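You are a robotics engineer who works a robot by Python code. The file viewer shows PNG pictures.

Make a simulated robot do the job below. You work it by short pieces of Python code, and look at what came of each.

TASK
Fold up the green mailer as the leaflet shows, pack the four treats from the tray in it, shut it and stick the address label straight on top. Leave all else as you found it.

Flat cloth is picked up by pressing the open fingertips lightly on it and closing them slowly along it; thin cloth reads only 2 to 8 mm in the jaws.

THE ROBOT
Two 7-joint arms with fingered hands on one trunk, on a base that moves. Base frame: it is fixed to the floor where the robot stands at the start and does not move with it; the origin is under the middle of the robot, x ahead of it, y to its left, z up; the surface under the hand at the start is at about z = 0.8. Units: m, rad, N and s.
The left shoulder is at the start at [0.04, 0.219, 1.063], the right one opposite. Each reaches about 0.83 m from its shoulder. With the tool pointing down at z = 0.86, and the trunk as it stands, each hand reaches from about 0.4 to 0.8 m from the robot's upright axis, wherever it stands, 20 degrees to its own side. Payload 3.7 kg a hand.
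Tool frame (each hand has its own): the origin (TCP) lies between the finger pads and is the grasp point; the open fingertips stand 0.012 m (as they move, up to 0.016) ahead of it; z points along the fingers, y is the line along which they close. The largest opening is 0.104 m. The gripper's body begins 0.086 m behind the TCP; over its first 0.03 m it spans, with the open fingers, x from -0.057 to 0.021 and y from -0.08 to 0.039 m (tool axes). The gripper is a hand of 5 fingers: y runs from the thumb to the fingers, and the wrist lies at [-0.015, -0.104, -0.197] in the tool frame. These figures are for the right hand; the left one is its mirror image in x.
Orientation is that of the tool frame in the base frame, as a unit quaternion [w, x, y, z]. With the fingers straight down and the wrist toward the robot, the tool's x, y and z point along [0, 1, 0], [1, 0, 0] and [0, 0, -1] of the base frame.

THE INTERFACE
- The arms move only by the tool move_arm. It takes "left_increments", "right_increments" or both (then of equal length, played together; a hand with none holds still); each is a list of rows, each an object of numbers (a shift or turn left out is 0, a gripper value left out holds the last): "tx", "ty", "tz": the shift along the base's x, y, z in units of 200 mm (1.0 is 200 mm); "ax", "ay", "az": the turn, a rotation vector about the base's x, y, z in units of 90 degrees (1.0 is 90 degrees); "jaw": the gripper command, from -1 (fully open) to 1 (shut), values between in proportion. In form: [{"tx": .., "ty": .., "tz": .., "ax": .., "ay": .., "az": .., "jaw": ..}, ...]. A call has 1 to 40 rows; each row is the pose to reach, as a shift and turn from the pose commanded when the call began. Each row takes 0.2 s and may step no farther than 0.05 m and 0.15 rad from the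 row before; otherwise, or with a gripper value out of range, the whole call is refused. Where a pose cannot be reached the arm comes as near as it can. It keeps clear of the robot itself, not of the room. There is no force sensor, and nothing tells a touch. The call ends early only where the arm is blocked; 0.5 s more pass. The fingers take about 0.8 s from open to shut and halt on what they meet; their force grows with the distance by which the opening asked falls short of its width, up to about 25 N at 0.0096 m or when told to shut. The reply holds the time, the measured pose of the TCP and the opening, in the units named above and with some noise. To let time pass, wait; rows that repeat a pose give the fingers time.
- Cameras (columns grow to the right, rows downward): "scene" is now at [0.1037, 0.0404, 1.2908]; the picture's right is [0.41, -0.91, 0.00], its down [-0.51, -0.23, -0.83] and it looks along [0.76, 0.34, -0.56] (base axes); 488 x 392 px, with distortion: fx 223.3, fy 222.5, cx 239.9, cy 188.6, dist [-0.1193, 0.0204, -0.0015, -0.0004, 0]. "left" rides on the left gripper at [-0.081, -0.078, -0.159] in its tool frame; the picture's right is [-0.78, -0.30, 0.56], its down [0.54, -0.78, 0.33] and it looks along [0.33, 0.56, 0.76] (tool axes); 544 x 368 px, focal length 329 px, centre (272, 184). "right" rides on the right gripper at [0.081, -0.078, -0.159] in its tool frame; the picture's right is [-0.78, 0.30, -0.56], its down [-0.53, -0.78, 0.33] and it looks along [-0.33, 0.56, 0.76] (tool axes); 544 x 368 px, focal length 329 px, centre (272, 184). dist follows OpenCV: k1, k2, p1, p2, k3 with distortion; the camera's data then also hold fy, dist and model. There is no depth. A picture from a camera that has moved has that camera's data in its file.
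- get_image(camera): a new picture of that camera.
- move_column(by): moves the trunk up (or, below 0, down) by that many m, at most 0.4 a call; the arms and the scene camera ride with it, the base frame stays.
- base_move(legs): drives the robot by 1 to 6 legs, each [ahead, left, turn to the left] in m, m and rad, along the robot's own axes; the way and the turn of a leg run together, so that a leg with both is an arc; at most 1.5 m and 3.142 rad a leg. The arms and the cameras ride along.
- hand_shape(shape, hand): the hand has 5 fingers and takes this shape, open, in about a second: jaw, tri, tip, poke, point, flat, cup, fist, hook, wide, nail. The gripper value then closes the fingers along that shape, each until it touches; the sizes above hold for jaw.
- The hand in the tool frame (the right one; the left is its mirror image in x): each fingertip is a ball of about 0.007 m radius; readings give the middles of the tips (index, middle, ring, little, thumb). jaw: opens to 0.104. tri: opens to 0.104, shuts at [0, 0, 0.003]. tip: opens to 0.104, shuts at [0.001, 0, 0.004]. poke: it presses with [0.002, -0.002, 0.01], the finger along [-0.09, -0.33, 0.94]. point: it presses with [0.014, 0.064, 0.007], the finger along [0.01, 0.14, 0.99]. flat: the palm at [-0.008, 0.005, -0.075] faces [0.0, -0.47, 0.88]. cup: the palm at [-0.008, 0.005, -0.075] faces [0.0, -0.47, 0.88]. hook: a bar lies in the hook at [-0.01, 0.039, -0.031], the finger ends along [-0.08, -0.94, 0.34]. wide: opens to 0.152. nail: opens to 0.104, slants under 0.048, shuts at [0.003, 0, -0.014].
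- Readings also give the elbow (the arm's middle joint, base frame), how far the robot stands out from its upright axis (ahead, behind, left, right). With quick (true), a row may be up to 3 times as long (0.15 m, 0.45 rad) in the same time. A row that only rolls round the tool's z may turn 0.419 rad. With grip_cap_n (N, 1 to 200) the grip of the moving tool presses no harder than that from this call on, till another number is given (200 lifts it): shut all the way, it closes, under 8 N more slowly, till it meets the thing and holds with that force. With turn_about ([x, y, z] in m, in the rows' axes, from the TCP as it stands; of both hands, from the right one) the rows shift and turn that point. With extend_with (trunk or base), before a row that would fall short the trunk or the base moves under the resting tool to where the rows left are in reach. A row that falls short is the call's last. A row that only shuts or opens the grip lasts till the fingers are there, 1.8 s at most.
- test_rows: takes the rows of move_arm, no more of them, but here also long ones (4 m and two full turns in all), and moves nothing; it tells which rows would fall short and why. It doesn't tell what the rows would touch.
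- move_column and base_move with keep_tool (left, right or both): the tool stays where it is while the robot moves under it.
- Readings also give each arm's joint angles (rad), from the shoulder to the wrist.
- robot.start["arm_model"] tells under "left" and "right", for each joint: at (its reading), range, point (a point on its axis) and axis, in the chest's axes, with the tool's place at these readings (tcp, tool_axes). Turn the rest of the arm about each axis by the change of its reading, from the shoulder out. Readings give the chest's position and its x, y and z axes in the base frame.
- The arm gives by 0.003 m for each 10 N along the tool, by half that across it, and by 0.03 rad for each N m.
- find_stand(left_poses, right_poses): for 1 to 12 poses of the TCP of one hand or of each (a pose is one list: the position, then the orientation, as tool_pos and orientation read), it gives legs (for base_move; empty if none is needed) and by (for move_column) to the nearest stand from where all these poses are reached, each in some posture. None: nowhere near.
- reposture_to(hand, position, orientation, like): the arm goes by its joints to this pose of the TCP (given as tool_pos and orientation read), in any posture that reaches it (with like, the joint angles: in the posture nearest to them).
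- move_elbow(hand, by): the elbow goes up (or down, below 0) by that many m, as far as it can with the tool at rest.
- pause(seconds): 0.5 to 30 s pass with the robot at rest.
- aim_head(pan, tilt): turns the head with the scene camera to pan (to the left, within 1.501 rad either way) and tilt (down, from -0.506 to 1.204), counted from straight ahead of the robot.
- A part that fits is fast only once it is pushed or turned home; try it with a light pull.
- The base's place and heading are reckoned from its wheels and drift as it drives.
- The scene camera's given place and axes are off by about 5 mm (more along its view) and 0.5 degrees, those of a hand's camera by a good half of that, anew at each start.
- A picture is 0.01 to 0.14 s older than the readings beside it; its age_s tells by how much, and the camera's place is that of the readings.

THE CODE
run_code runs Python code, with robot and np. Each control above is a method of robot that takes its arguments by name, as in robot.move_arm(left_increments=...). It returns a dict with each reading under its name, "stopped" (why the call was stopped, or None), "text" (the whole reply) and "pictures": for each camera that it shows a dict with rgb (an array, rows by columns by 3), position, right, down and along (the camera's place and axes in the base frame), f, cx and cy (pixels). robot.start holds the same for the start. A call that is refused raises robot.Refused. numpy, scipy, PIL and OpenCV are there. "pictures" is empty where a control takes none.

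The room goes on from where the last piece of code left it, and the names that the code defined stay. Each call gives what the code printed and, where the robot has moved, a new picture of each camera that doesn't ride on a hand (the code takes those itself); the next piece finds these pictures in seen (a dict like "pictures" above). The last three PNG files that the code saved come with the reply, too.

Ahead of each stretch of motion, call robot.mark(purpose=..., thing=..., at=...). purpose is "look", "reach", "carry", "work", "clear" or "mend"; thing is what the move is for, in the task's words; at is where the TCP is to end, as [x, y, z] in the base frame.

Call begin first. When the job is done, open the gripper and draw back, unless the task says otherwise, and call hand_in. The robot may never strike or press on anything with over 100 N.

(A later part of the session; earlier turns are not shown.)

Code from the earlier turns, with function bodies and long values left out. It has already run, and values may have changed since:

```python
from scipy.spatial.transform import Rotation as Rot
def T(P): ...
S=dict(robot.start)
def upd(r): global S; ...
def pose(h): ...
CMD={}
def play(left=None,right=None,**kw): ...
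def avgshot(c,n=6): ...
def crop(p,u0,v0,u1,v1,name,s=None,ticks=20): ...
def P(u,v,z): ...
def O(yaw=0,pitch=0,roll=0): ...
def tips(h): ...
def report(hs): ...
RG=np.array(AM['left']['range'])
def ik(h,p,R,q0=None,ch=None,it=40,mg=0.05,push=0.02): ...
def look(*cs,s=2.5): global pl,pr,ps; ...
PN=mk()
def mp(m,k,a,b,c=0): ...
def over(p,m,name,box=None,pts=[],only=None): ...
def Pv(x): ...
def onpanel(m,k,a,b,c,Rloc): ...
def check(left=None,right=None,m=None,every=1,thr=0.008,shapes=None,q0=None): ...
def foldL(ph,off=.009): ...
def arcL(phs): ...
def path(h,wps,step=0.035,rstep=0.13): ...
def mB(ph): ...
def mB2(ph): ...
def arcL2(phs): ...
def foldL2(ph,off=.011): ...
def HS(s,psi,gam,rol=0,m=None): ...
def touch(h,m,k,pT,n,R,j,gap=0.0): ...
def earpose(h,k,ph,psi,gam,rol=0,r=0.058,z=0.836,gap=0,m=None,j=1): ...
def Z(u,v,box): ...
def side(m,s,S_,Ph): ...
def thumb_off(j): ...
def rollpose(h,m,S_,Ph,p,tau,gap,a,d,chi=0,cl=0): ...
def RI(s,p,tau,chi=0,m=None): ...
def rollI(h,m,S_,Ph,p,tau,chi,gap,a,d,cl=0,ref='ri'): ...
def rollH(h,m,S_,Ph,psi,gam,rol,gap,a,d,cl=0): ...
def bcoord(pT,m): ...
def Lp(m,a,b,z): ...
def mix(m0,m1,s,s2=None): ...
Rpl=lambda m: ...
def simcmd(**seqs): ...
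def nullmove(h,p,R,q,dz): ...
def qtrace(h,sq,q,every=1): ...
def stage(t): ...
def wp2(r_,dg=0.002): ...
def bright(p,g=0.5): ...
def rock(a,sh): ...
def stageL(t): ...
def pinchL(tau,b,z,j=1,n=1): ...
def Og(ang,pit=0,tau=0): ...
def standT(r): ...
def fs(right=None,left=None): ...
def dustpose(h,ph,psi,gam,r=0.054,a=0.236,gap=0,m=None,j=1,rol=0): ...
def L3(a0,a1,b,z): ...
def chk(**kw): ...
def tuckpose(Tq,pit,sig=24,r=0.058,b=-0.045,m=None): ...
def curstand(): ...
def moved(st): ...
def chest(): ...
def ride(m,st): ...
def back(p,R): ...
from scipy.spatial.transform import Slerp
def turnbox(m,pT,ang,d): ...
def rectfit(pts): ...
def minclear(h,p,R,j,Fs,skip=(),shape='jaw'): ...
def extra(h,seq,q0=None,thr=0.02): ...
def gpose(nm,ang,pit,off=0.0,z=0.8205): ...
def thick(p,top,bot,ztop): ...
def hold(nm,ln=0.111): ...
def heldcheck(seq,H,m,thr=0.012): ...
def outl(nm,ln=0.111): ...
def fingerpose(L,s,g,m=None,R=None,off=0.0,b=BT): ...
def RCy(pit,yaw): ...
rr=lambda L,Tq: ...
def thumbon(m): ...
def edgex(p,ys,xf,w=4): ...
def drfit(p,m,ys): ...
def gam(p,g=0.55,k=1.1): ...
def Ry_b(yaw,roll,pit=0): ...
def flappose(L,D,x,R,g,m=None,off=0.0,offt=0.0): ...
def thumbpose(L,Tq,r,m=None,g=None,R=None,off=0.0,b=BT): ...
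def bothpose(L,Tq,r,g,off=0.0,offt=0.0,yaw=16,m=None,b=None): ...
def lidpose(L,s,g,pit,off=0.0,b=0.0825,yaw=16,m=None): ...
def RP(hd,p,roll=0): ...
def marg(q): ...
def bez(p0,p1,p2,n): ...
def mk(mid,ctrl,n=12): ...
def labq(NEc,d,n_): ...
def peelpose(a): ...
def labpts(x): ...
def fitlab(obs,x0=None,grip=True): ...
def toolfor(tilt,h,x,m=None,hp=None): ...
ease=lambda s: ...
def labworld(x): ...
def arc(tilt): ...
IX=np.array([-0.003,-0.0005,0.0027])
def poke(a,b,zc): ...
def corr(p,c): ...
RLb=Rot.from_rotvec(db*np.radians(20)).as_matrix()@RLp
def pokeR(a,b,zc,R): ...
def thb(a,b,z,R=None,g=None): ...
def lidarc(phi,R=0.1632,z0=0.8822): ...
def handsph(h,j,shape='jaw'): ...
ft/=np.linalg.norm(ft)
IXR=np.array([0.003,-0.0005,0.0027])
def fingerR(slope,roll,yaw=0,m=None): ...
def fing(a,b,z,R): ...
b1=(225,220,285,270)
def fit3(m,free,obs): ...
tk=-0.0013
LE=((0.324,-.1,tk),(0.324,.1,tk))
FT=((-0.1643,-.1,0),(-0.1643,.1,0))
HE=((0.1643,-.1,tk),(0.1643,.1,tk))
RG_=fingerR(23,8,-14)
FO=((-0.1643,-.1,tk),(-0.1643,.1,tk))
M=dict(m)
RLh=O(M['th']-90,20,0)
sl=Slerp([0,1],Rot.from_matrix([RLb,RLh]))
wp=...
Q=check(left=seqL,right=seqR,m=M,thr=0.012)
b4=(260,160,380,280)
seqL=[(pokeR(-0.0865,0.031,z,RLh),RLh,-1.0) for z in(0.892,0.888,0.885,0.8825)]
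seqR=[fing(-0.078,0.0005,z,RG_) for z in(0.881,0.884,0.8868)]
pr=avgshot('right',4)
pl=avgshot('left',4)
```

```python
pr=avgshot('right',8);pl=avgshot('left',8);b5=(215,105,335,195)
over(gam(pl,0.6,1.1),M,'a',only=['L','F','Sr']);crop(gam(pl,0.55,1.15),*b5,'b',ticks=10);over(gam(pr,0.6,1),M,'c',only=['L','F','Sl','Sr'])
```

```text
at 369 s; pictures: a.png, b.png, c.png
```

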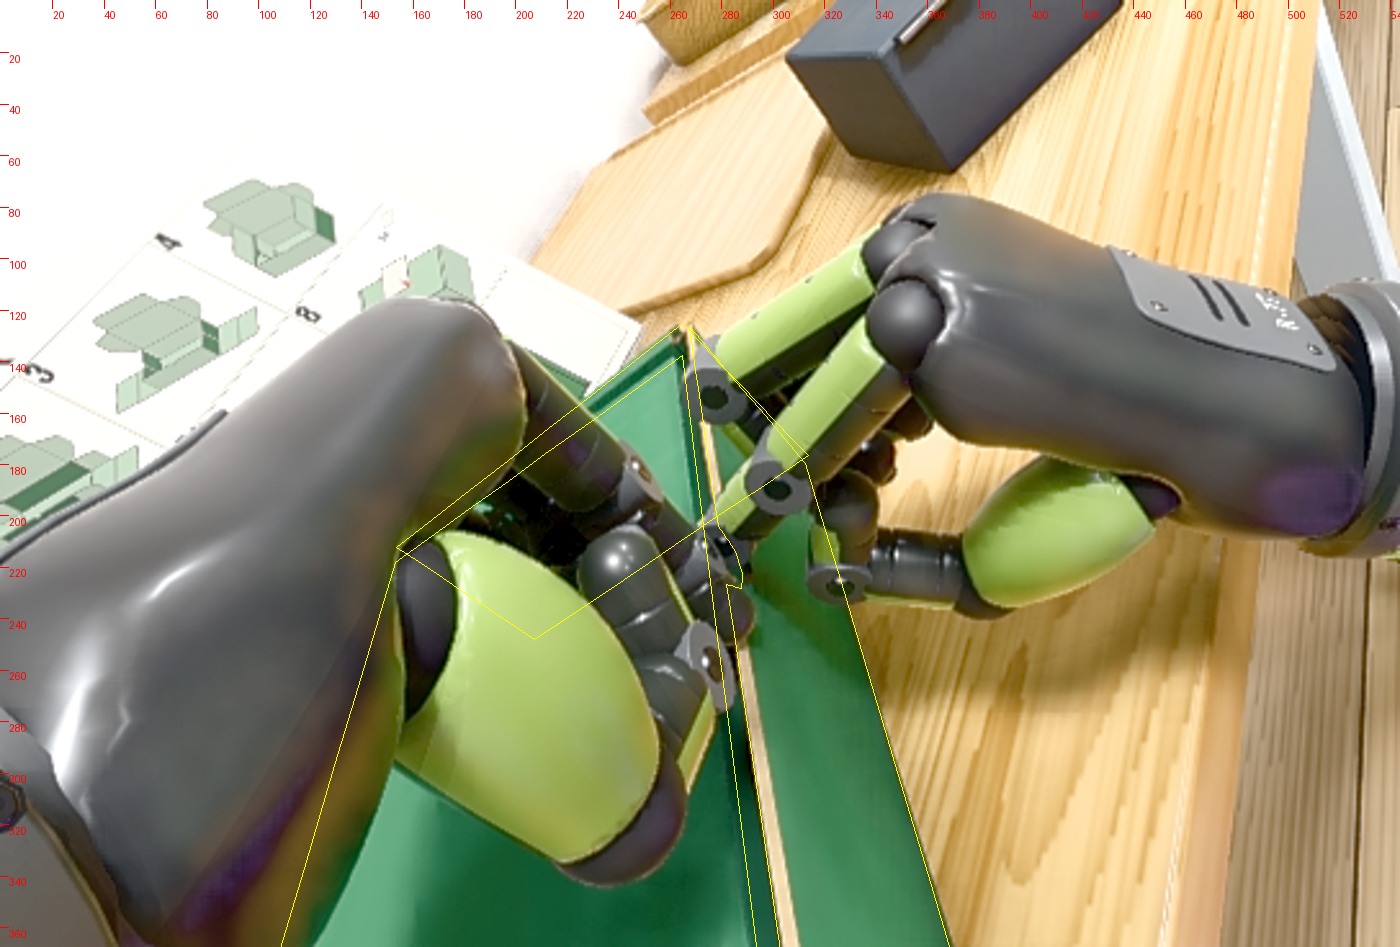

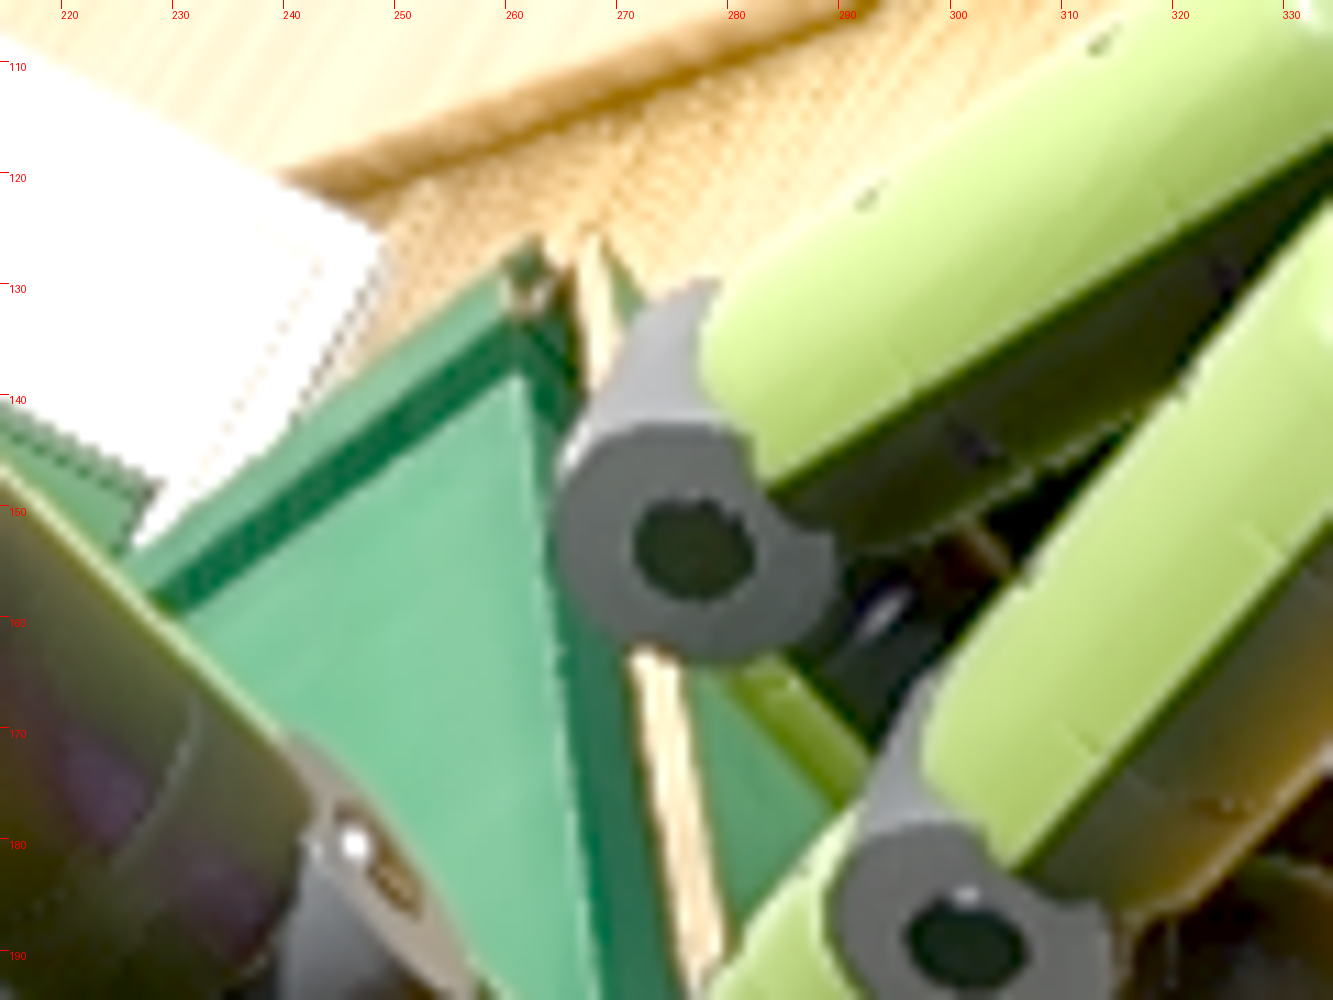

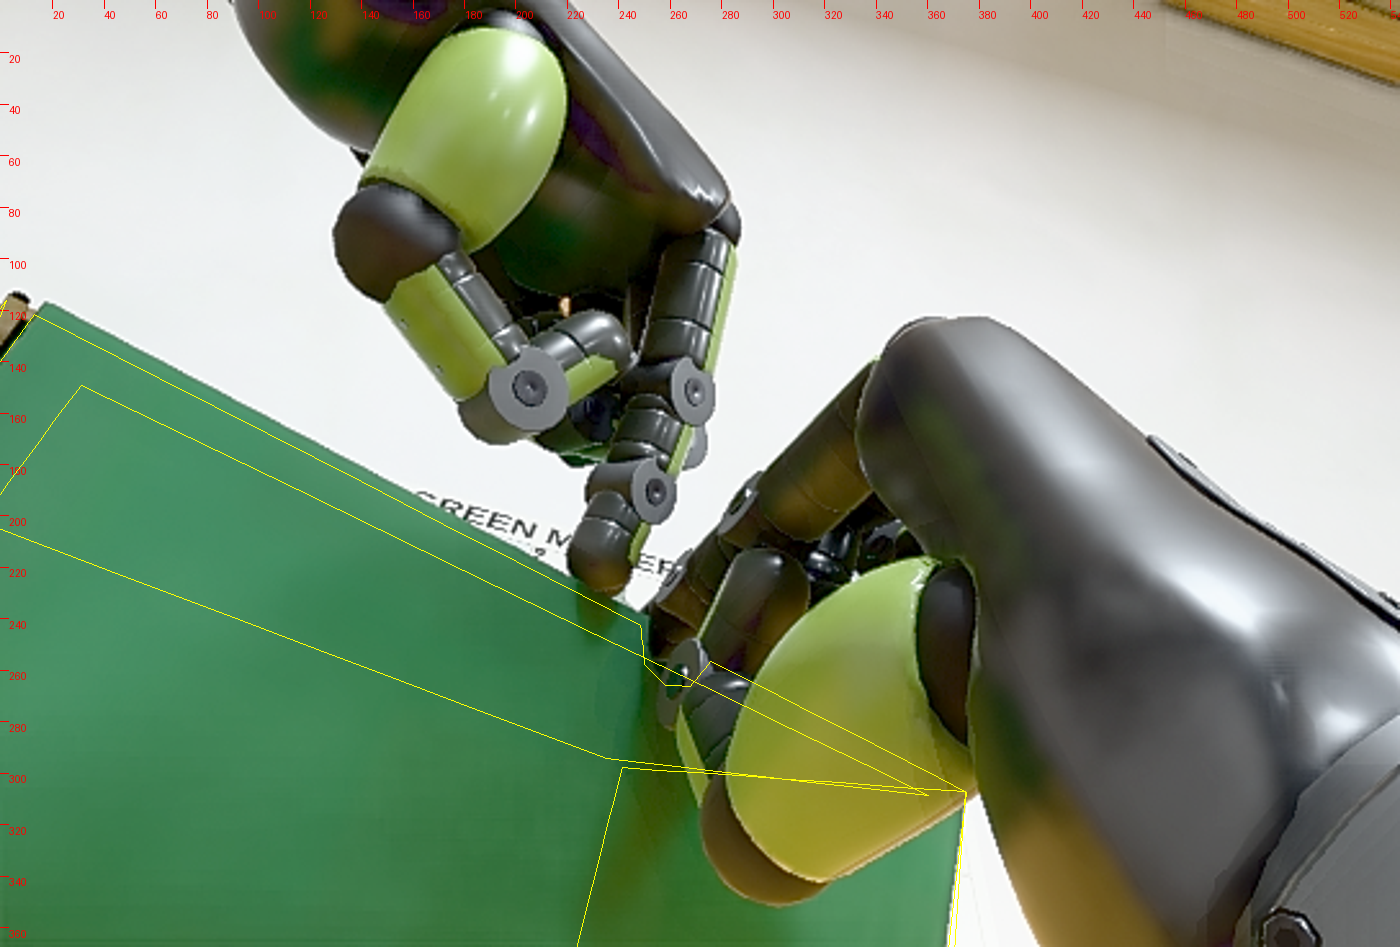

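```python
import inspect, time
look('left','right','scene')
print(tips('right') if 'tips' in globals() else '')
print(PN)
```

```text
[[0.5432 0.1016 0.8857]
 [0.5022 0.0701 0.8835]
 [0.501  0.0535 0.8798]
 [0.4997 0.0389 0.876 ]
 [0.5016 0.0857 0.8877]]
{'base': (None, None, None, [(-0.081, -0.129), (-0.081, 0.129), (0.081, 0.129), (0.081, -0.129)]), 'F': ('base', (-0.081, 0), (-1, 0), [(-0.081, -0.1255), (-0.1643, -0.1255), (-0.1643, -0.011), (-0.157, -0.007), (-0.155, 0), (-0.157, 0.007), (-0.1643, 0.011), (-0.1643, 0.1255), (-0.081, 0.1255)]), 'B': ('base', (0.081, 0), (1, 0), [(0.081, -0.1255), (0.1655, -0.1255), (0.1655, 0.1255), (0.081, 0.1255)]), 'L': ('B', (0.1655, 0), (1, 0), [(0.1655, -0.1165), (0.323, -0.1165), (0.323, 0.1165), (0.1655, 0.1165)]), 'T': ('L', (0.323, 0), (1, 0), [(0.323, -0.111), (0.38, -0.111), (0.393, -0.106), (0.399, -0.093), (0.399, 0.093), (0.393, 0.106), (0.38, 0.111), (0.323, 0.111)]), 'EFl': ('F', (0, 0.1255), (0, 1), [(-0.085, 0.1255), (-0.162, 0.1255), (-0.159, 0.179), (-0.146, 0.202), (-0.085, 0.202)]), 'EBl': ('B', (0, 0.1255), (0, 1), [(0.085, 0.1255), (0.162, 0.1255), (0.159, 0.179), (0.146, 0.202), (0.085, 0.202)]), 'Sl': ('base', (0, 0.129), (0, 1), [(-0.083, 0.129), (-0.083, 0.213), (0.083, 0.213), (0.083, 0.129)]), 'Rl': ('Sl', (0, 0.213), (0, 1), [(-0.078, 0.213), (-0.078, 0.219), (0.078, 0.219), (0.078, 0.213)]), 'Il': ('Rl', (0, 0.219), (0, 1), [(-0.078, 0.219), (-0.075, 0.2988), (0.075, 0.2988), (0.078, 0.219)]), 'Dl': ('L', (0, 0.1165), (0, 1), [(0.167, 0.1165), (0.172, 0.137), (0.186, 0.157), (0.21, 0.176), (0.236, 0.19), (0.292, 0.19), (0.317, 0.1165)]), 'EFr': ('F', (0, -0.1255), (0, -1), [(-0.085, -0.1255), (-0.162, -0.1255), (-0.159, -0.179), (-0.146, -0.202), (-0.085, -0.202)]), 'EBr': ('B', (0, -0.1255), (0, -1),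 [(0.085, -0.1255), (0.162, -0.1255), (0.159, -0.179), (0.146, -0.202), (0.085, -0.202)]), 'Sr': ('base', (0, -0.129), (0, -1), [(-0.083, -0.129), (-0.083, -0.213), (0.083, -0.213), (0.083, -0.129)]), 'Rr': ('Sr', (0, -0.213), (0, -1), [(-0.078, -0.213), (-0.078, -0.219), (0.078, -0.219), (0.078, -0.213)]), 'Ir': ('Rr', (0, -0.219), (0, -1), [(-0.078, -0.219), (-0.075, -0.2988), (0.075, -0.2988), (0.078, -0.219)]), 'Dr': ('L', (0, -0.1165), (0, -1), [(0.167, -0.1165), (0.172, -0.137), (0.186, -0.157), (0.21, -0.176), (0.236, -0.19), (0.292, -0.19), (0.317, -0.1165)])}
at 369 s; pictures: left.png, right.png, scene.png
```

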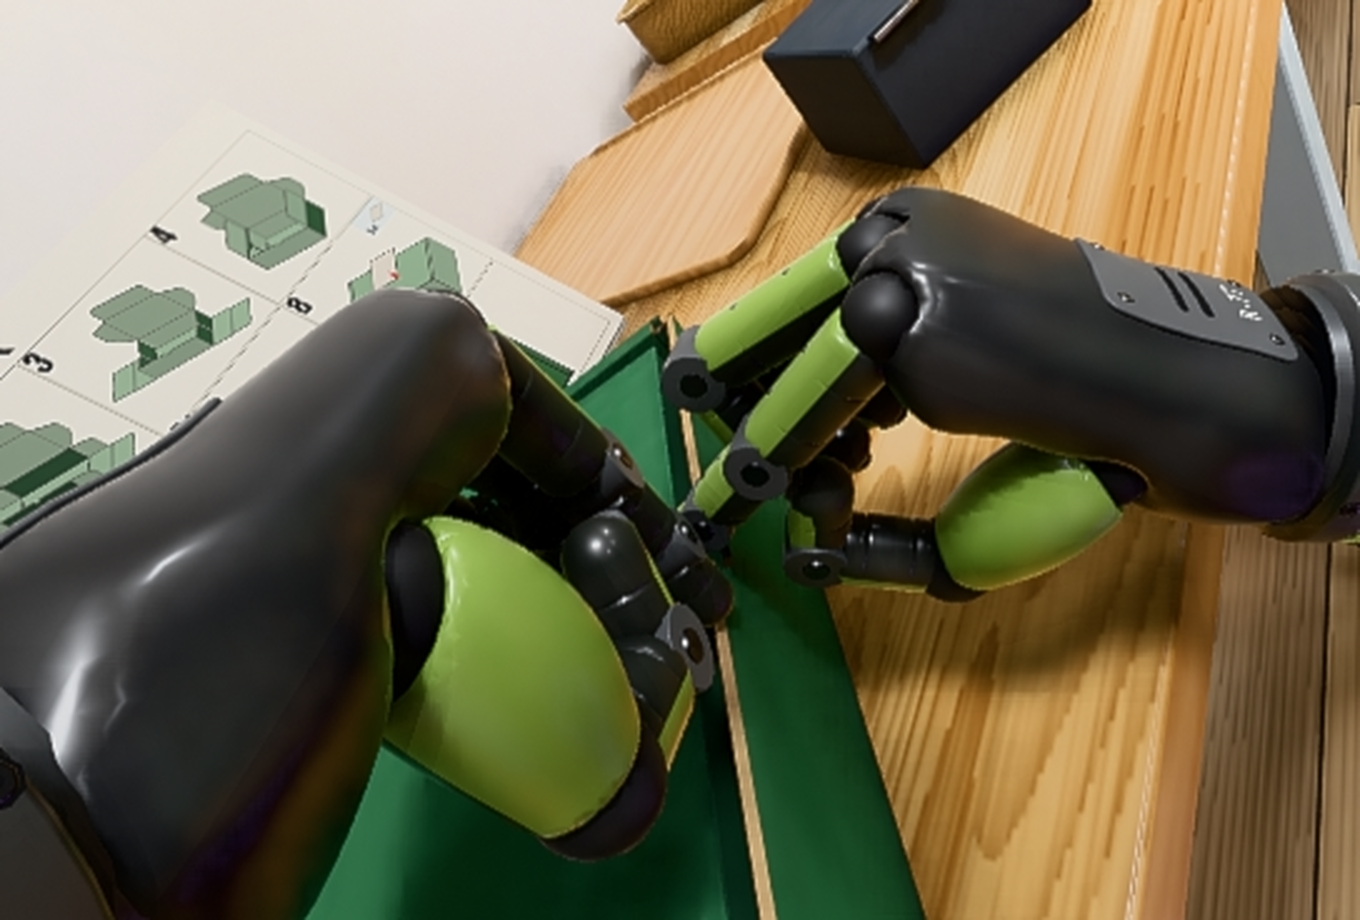

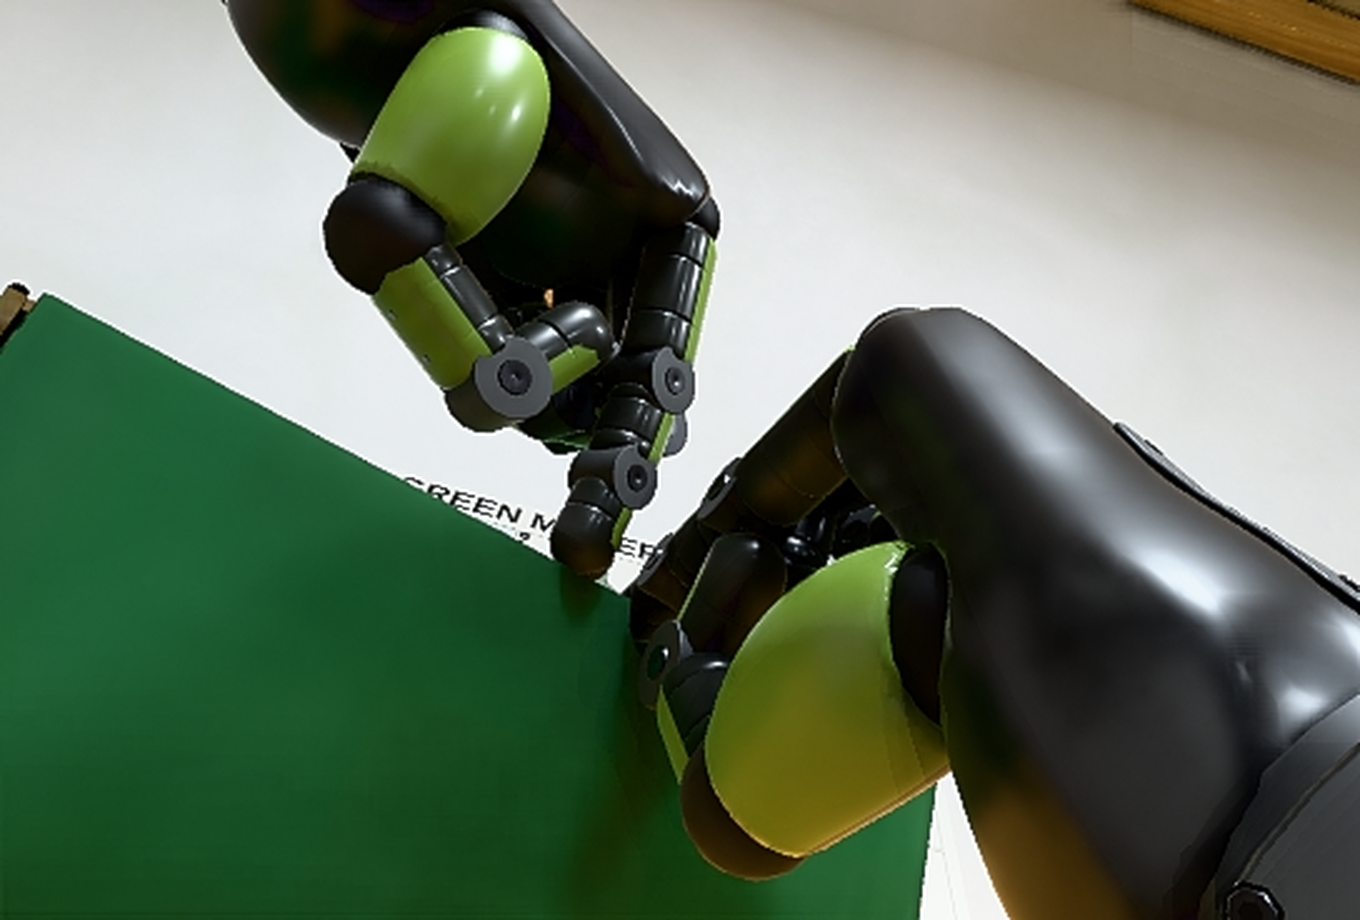

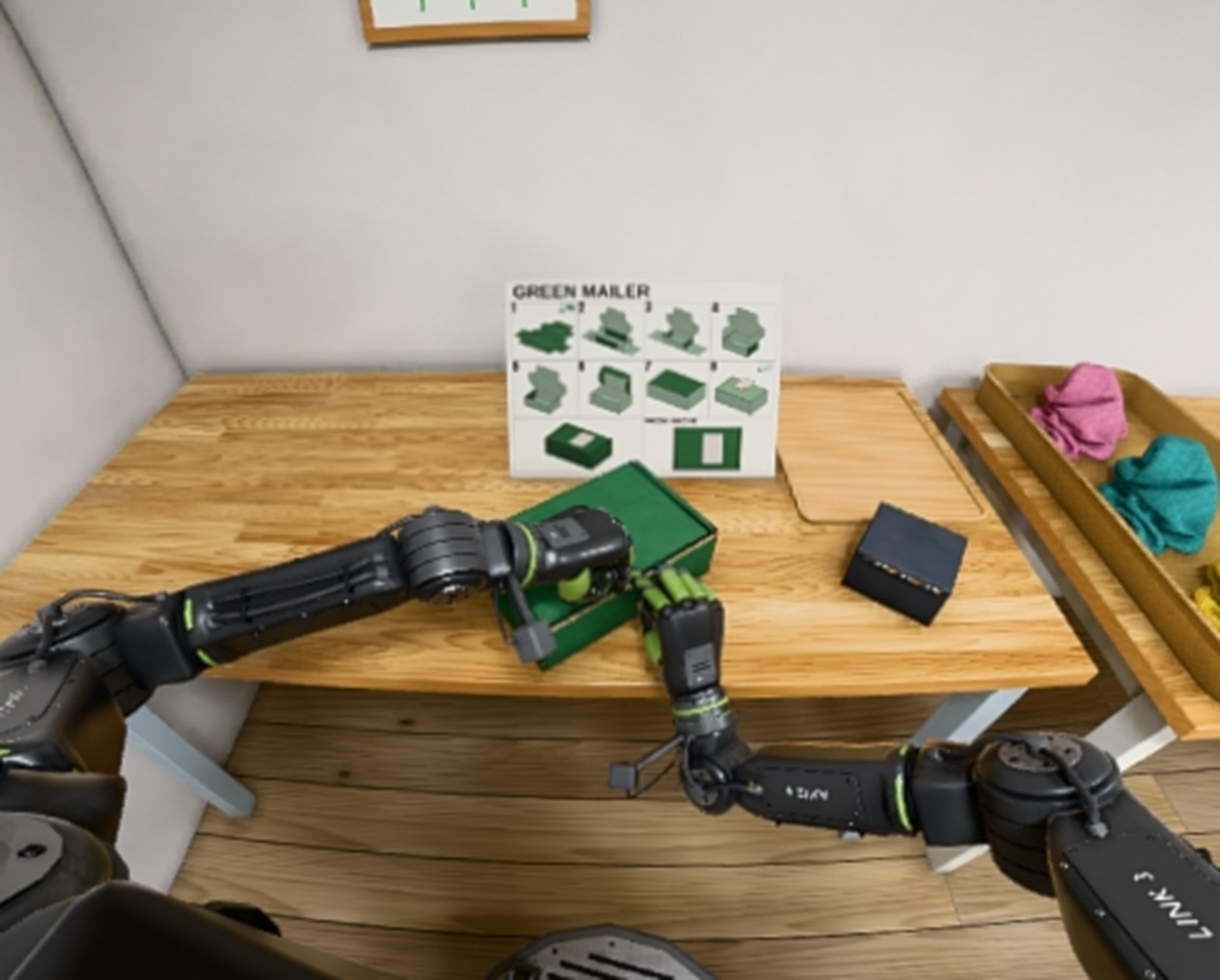

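```python
pl=avgshot('left',10)
bA=(215,105,335,215);bB=(235,230,355,368)
crop(gam(pl),*bA,'c1');crop(gam(pl),*bB,'c2')
over(gam(pl),M,'c3',box=(180,100,400,368),only=['F','L','T','B','Sr','Rr','Ir'])
print(tk,LE,FT,FO,HE)
```

```text
-0.0013 ((0.324, -0.1, -0.0013), (0.324, 0.1, -0.0013)) ((-0.1643, -0.1, 0), (-0.1643, 0.1, 0)) ((-0.1643, -0.1, -0.0013), (-0.1643, 0.1, -0.0013)) ((0.1643, -0.1, -0.0013), (0.1643, 0.1, -0.0013))
at 369 s; pictures: c1.png, c2.png, c3.png
```

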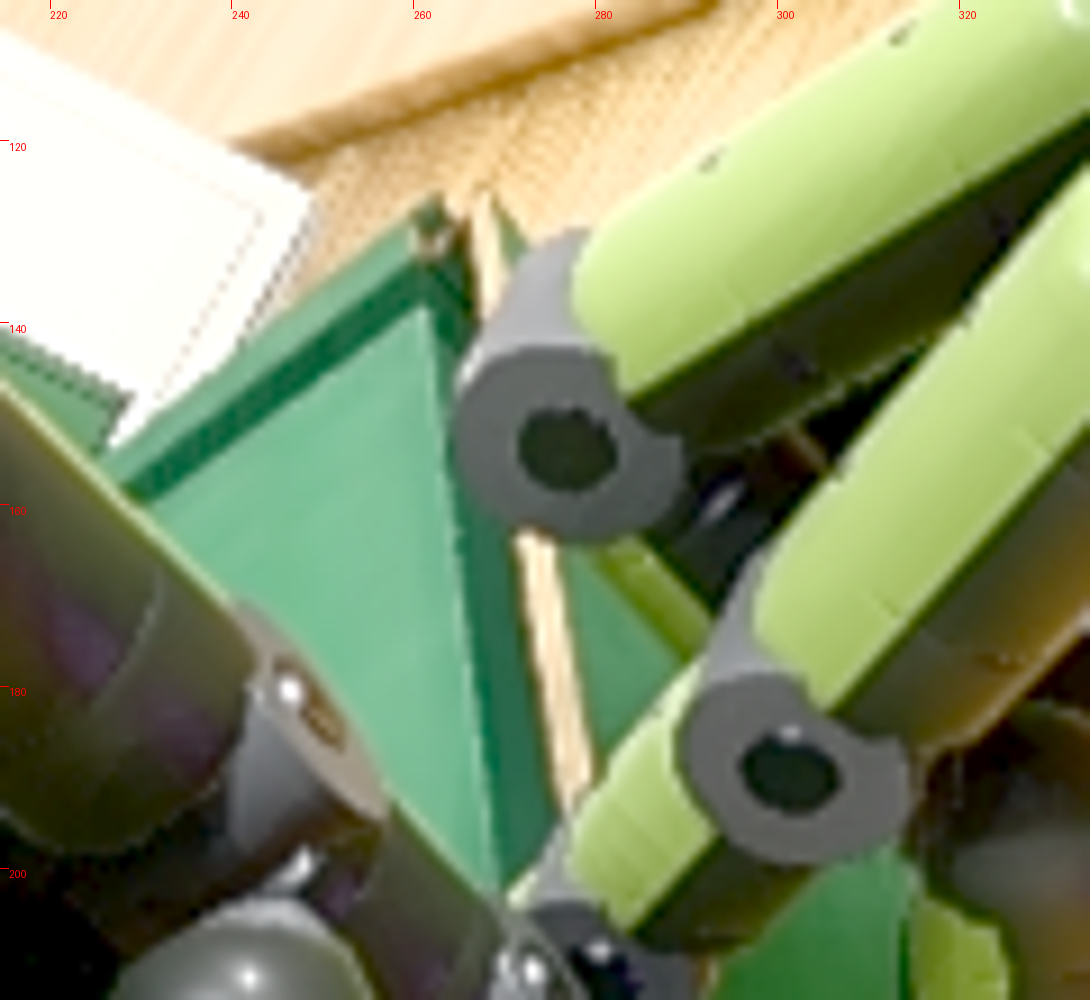

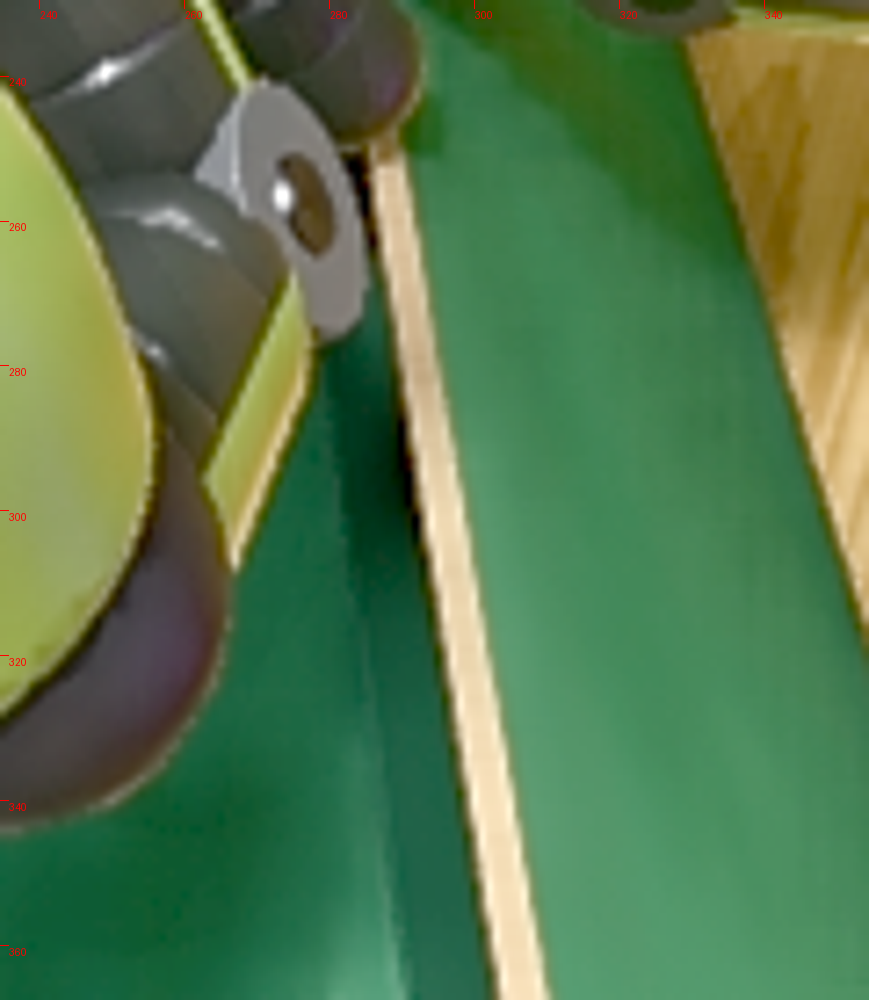

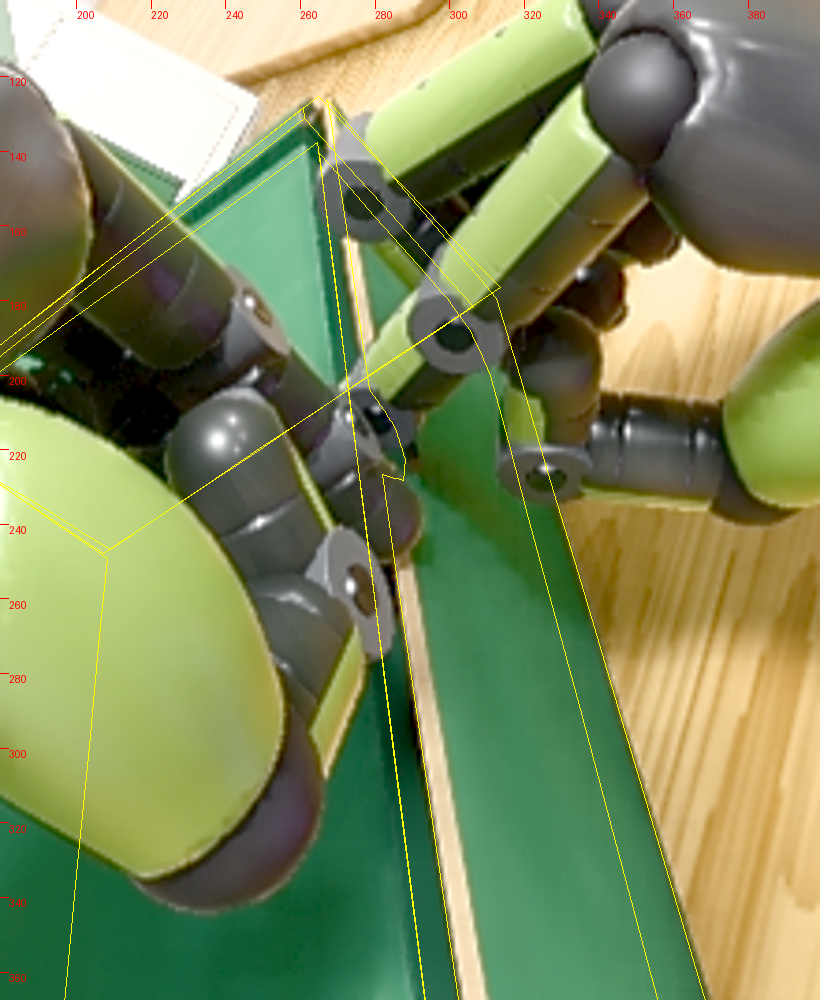

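```python
obs=[(pl,'L',(0.324,-0.1175,tk),None,Z(425,305,bA)),
(pl,'L',*LE,Z(498,880,bA)),(pl,'L',*LE,Z(460,560,bA)),(pl,'L',*LE,Z(408,990,bB)),(pl,'L',*LE,Z(345,540,bB)),
(pl,'L',(0.17,-0.1175,tk),(0.32,-0.1175,tk),Z(150,502,bA)),
(pl,'F',*FT,Z(525,990,bB)),(pl,'F',*FT,Z(400,230,bB)),(pl,'F',*FT,Z(540,550,bA)),(pl,'F',*FT,Z(485,220,bA)),(pl,'F',*FT,Z(575,790,bA)),
(pl,'F',(-0.081,-0.1,tk),(-0.081,0.1,tk),Z(865,620,bB)),(pl,'F',(-0.081,-0.1,tk),(-0.081,0.1,tk),Z(690,50,bB)),
(pl,'Rr',(-0.078,-0.2125,tk),(0.078,-0.2125,tk),Z(250,345,bA)),(pl,'Rr',(-0.078,-0.2125,tk),(0.078,-0.2125,tk),Z(400,222,bA))]
for fr in (['B','L','F'],['u','v','th','B','L','F']):
    m=fit3(M,fr,obs)
    print(bcoord(mp(m,'L',0.324,0,tk),m).round(4),bcoord(mp(m,'F',-0.1643,0.03,0),m).round(4),bcoord(mp(m,'B',0.1655,0,0),m).round(4))
print(bcoord(tips('right')[0],M),bcoord(tips('left')[0],M))
for c in ('right','left'): print(bcoord(T(pose(c)[0]),M))
```

```text
{'B': 89.2818, 'L': 92.6732, 'F': 86.0431} [ 1.4 -0.5  0.7  0.8 -1.6 -0.3 -0.5 -1.3 -0.4  0.7  1.2  0.9  0.7  1.1 -0.9 -0.4]
[-0.0764 -0.      0.8804] [-0.0867  0.03    0.8832] [ 0.0821 -0.      0.8846]
{'u': 0.6068, 'v': 0.1504, 'th': 36.9463, 'B': 90.2558, 'L': 91.2342, 'F': 85.6378} [ 0.1 -0.2  0.1 -0.2 -0.4  0.3 -0.4  0.1 -0.1 -0.2 -0.2  0.3  0.1 -0.2 -0.2  0.1]
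[-0.0779 -0.      0.8817] [-0.0873  0.03    0.8831] [ 0.0806 -0.      0.8846]
[-0.0793  0.0005  0.8857] [-0.0887  0.0285  0.891 ]
[-0.0831 -0.0019  0.887 ]
[-0.0858  0.0294  0.8929]
at 369 s; pictures: none, as the robot has not moved
```

```python
import linecache,re
ks=sorted([k for k in linecache.cache if re.match(r'code\d+$',k)],key=lambda k:int(k[4:]))
M=dict(m);da=P(np.cos(np.radians(M['th'])),np.sin(np.radians(M['th'])),0);db=np.cross([0,0,1],da)
print(IXR,IX,ft)
print(S['right_fingertips'],S['left_fingertips'])
print(bcoord(tips('right')[0],M),bcoord(tips('left')[0],M))
for sl,ro,ya in[(23,8,-14),(35,8,-14),(45,8,-14),(45,0,0),(45,15,0),(55,8,-10),(55,20,0),(45,20,5),(65,10,0)]:
    R=fingerR(sl,ro,ya);print('==',sl,ro,ya)
    check(right=[fing(-0.088,0,0.879,R)],m=M,thr=0.006)
    q,e=ik('right',*fing(-0.088,0,0.879,R)[:2],np.array(S['right_joint angles']));print(np.round(q,2))
print(RG)
```

```text
[ 0.003  -0.0005  0.0027] [-0.003  -0.0005  0.0027] [-0.09   -0.3299  0.9397]
[[0.0029, -0.0015, 0.0033], [-0.0092, -0.0048, -0.0469], [-0.0242, -0.0068, -0.0548], [-0.0374, -0.0092, -0.0618], [0.0057, -0.0023, -0.0412]] [[-0.0029, 0.0002, 0.0021], [0.009, -0.0042, -0.0469], [0.0256, -0.0065, -0.0553], [0.0369, -0.0083, -0.0617], [-0.0063, -0.0034, -0.0415]]
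[-0.0801 -0.0008  0.8857] [-0.0893  0.0272  0.891 ]
== 23 8 -14
r 0 [0.535 0.094 0.879]  [ 0.9   0.19 -2.02  1.21 -1.48 -1.47  2.7 ] F:ix -3,ix_ 1 | L:ix 3 | T:ix 3 | table:wr_ 0 | other:ix_ -1,ix 0
[ 0.9   0.19 -2.02  1.21 -1.48 -1.47  2.7 ]
== 35 8 -14
r 0 [0.535 0.094 0.88 ]  [ 0.97  0.29 -2.01  1.46 -1.32 -1.29  2.53] F:ix -3,ix_ 1 | L:ix 3 | T:ix 3 | other:ix_ -1,ix 0
[ 0.97  0.29 -2.01  1.46 -1.32 -1.29  2.53]
== 45 8 -14
r 0 [0.536 0.094 0.88 ]  [ 1.03  0.35 -1.98  1.62 -1.12 -1.16  2.38] F:ix -3,ix_ 2 | L:ix 2 | T:ix 2 | other:ix_ -2,ix 1
[ 1.03  0.35 -1.98  1.62 -1.12 -1.16  2.38]
== 45 0 0
r 0 [0.537 0.094 0.88 ]  [ 1.22  0.37 -2.16  1.51 -1.44 -0.98  2.8 ] F:ix -3,ix_ 2 | L:ix 2 | T:ix 2 | other:ix_ 0,ix 0,mic_ 3
[ 1.22  0.37 -2.16  1.51 -1.44 -0.98  2.8 ]
== 45 15 0
r 0 [0.536 0.094 0.88 ]  [ 1.11  0.38 -2.05  1.59 -1.22 -1.05  2.66] F:ix -3,ix_ 2 | L:ix 2 | T:ix 2 | other:ix_ 0,ix 0
[ 1.11  0.38 -2.05  1.59 -1.22 -1.05  2.66]
== 55 8 -10
r 0 [0.536 0.094 0.881]  [ 1.14  0.4  -1.99  1.73 -0.92 -0.98  2.29] F:ix -3,ix_ 2 | L:ix 2,ix_ 6 | T:ix 2,ix_ 6 | other:ix_ -1,ix 0,mic_ 2
[ 1.14  0.4  -1.99  1.73 -0.92 -0.98  2.29]
== 55 20 0
r 0 [0.536 0.094 0.88 ]  [ 1.14  0.41 -1.98  1.73 -0.91 -0.96  2.41] F:ix -3,ix_ 2 | L:ix 2,ix_ 6 | T:ix 2,ix_ 6 | other:ix_ 0,ix 1
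[ 1.14  0.41 -1.98  1.73 -0.91 -0.96  2.41]
== 45 20 5
r 0 [0.536 0.094 0.88 ]  [ 1.11  0.38 -2.05  1.58 -1.23 -1.03  2.74] F:ix -3,ix_ 2 | L:ix 2 | T:ix 2 | other:ix 0,ix_ 1
[ 1.11  0.38 -2.05  1.58 -1.23 -1.03  2.74]
== 65 10 0
r 0 [0.537 0.094 0.881]  [ 1.32  0.43 -2.06  1.76 -0.76 -0.74  2.32] F:ix -3,ix_ 2 | L:ix 2,ix_ 5 | T:ix 2,ix_ 5 | other:mic_ -2,ix_ -2,ix 0
[ 1.32  0.43 -2.06  1.76 -0.76 -0.74  2.32]
[[-1.1519  2.9671]
 [-0.4014  2.5656]
 [-2.5656  2.5656]
 [ 0.0349  2.5133]
 [-2.8623  2.8623]
 [-2.0071  2.0071]
 [-3.002   3.002 ]]
at 369 s; pictures: none, as the robot has not moved
```

```python
def st():
    r=bcoord(tips('right')[0],M);l=bcoord(tips('left')[0],M)
    cr=bcoord(T(CMD['right']['p']+CMD['right']['R']@IXR),M)
    print('R tip',r.round(4),'cmd',cr.round(4),'arm err',(bcoord(T(pose('right')[0]),M)-bcoord(T(CMD['right']['p']),M)).round(4),'flex',(np.array(S['right_fingertips'][0])-IXR).round(4),'| L tip',l.round(4))
def FR(s):return fingerR(s,8,-14+(s-23)/32*7)
seqR=[fing(a,0,z,FR(s)) for a,z,s in[(-0.086,0.8875,28),(-0.090,0.8875,35),(-0.0915,0.887,42),(-0.0915,0.885,49),(-0.091,0.8812,55),(-0.088,0.8805,55),(-0.084,0.880,55),(-0.081,0.8798,55)]]
check(right=seqR,m=M,thr=0.0)
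robot.mark(purpose='mend',thing='tuck of the mailer lid, eased back to open it',at=[float(x) for x in seqR[-1][0]])
play(right=seqR);st()
pl=avgshot('left',6);pr=avgshot('right',4)
crop(gam(pl),235,150,355,290,'c1');over(gam(pl),M,'c2',box=(180,100,400,368),only=['F','L']);over(gam(pr),M,'c3',only=['F','L'])
```

```text
r 0 [0.537 0.095 0.888]   other:ix_ -2
r 1 [0.534 0.092 0.888]   other:ix_ -1
r 2 [0.533 0.092 0.888]   other:ix_ -0
r 3 [0.533 0.092 0.886]   other:ix_ -0
r 4 [0.534 0.092 0.883]   F:ix -0 | other:ix_ -0
r 5 [0.536 0.094 0.882]   F:ix -2 | other:ix_ -1
r 6 [0.539 0.096 0.882]   F:ix -1 | L:ix -2 | T:ix -2 | other:ix_ -2,mic_ -1
r 7 [0.542 0.098 0.881]  [ 1.14  0.41 -1.96  1.69 -0.97 -0.9   2.34] L:ix -5,ix_ -0 | T:ix -5,ix_ -0 | other:ix_ -3,mic_ -2
right T [0.5405 0.0955 0.8821] err mm [-1.3 -2.5  0.7] rot [-0.  -0.1 -0.3] gap 0.0 q [ 1.18  0.39 -2.03  1.7  -0.96 -0.95  2.38] elb [ 0.27 -0.26  1.06]
    index [0.5406 0.0992 0.8794] thumb [0.5084 0.0817 0.9047] tool [0.0029, -0.0015, 0.0033] [0.0057, -0.0023, -0.0412]
R tip [-0.0836 -0.0012  0.8794] cmd [-0.081   0.      0.8798] arm err [-0.0025 -0.0012  0.0007] flex [-0.0001 -0.001   0.0006] | L tip [-0.0882  0.0317  0.8907]
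at 372 s; pictures: scene, c1.png, c2.png, c3.png
```

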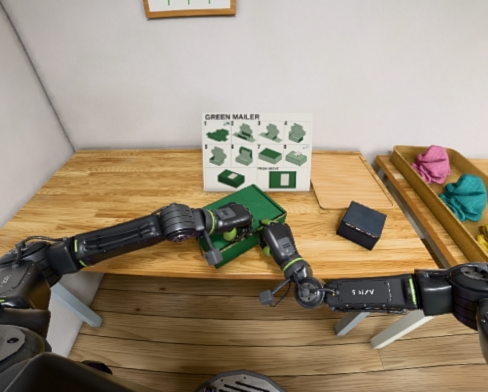

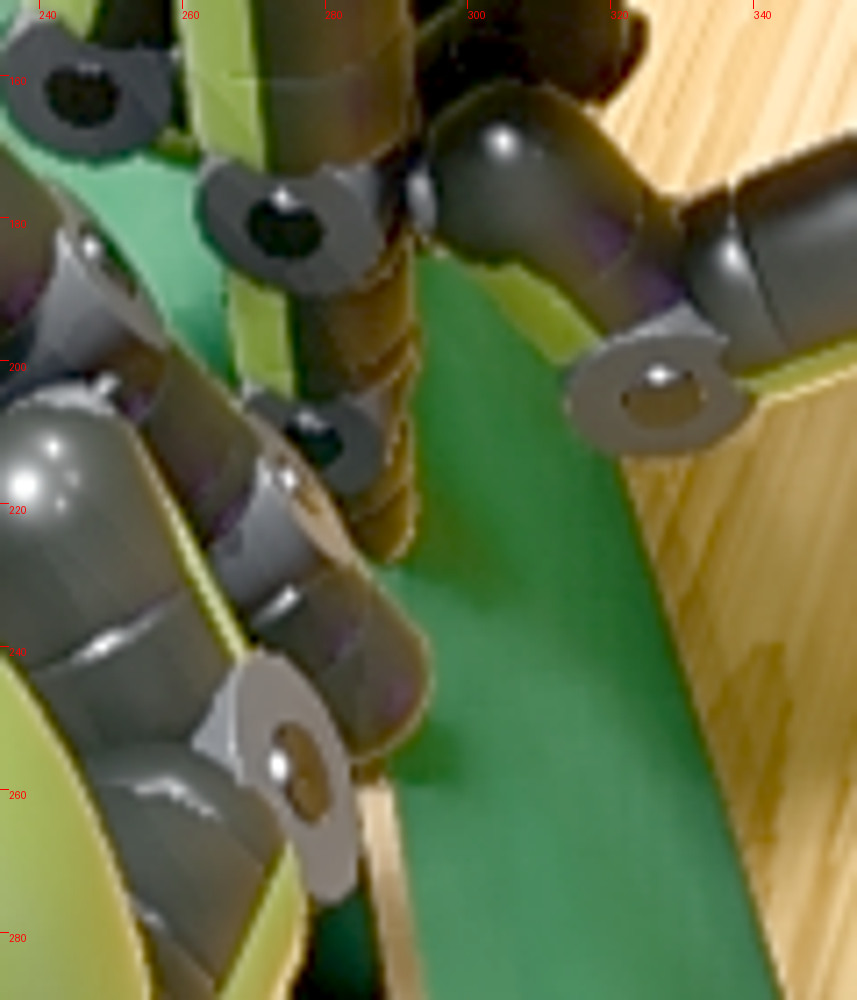

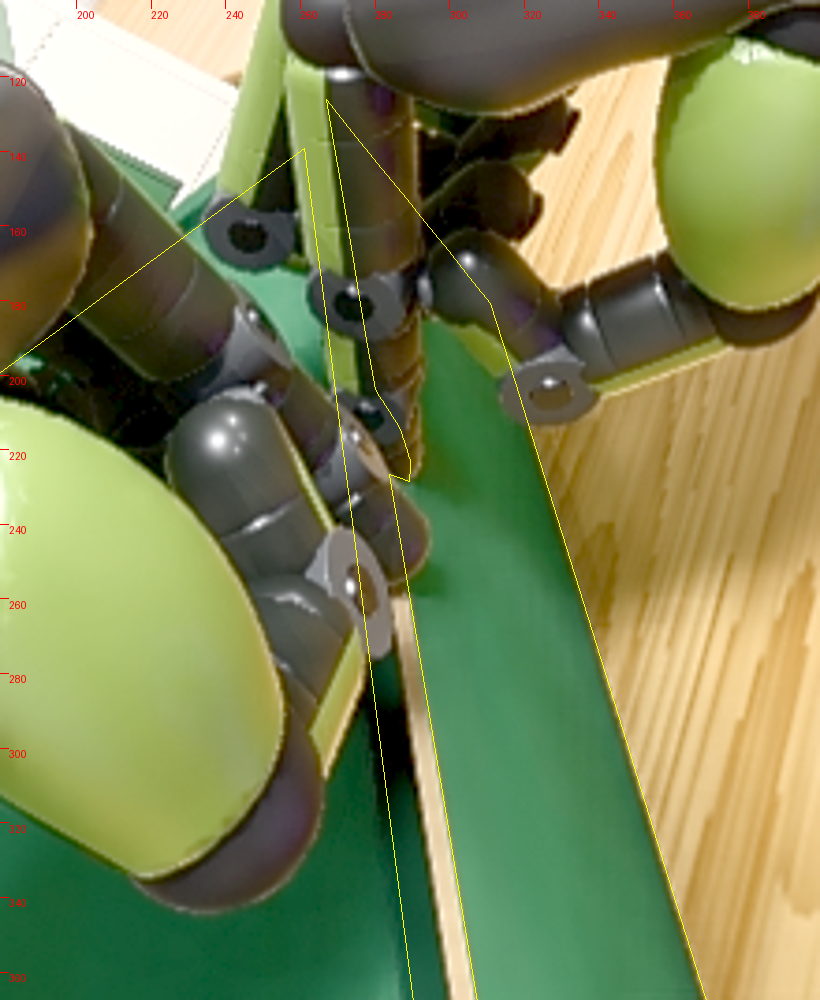

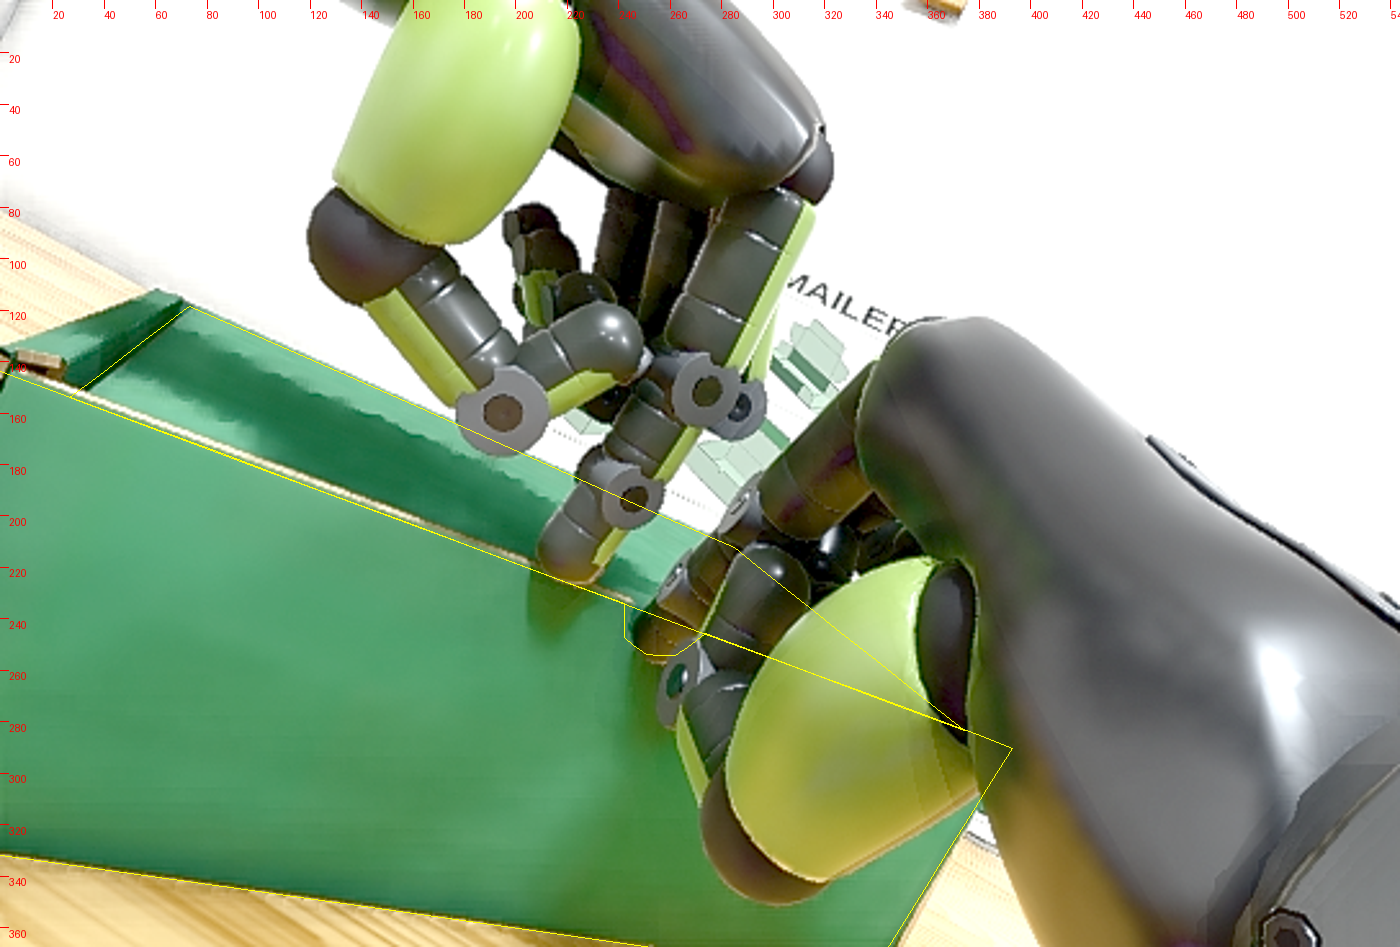

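```python
pl=avgshot('left',10);pr=avgshot('right',10)
bC=(255,250,375,368);bD=(0,100,130,190);bE=(200,190,300,270)
crop(gam(pl),*bC,'c1');crop(gam(pr,0.7,1),*bD,'c2');crop(gam(pr,0.5,1.1),*bE,'c3')
for i in range(3):
    upd(robot.get_image('scene')) if False else None
print(S['right_fingertips'][0])
```

```text
[0.0029, -0.0015, 0.0033]
at 372 s; pictures: c1.png, c2.png, c3.png
```

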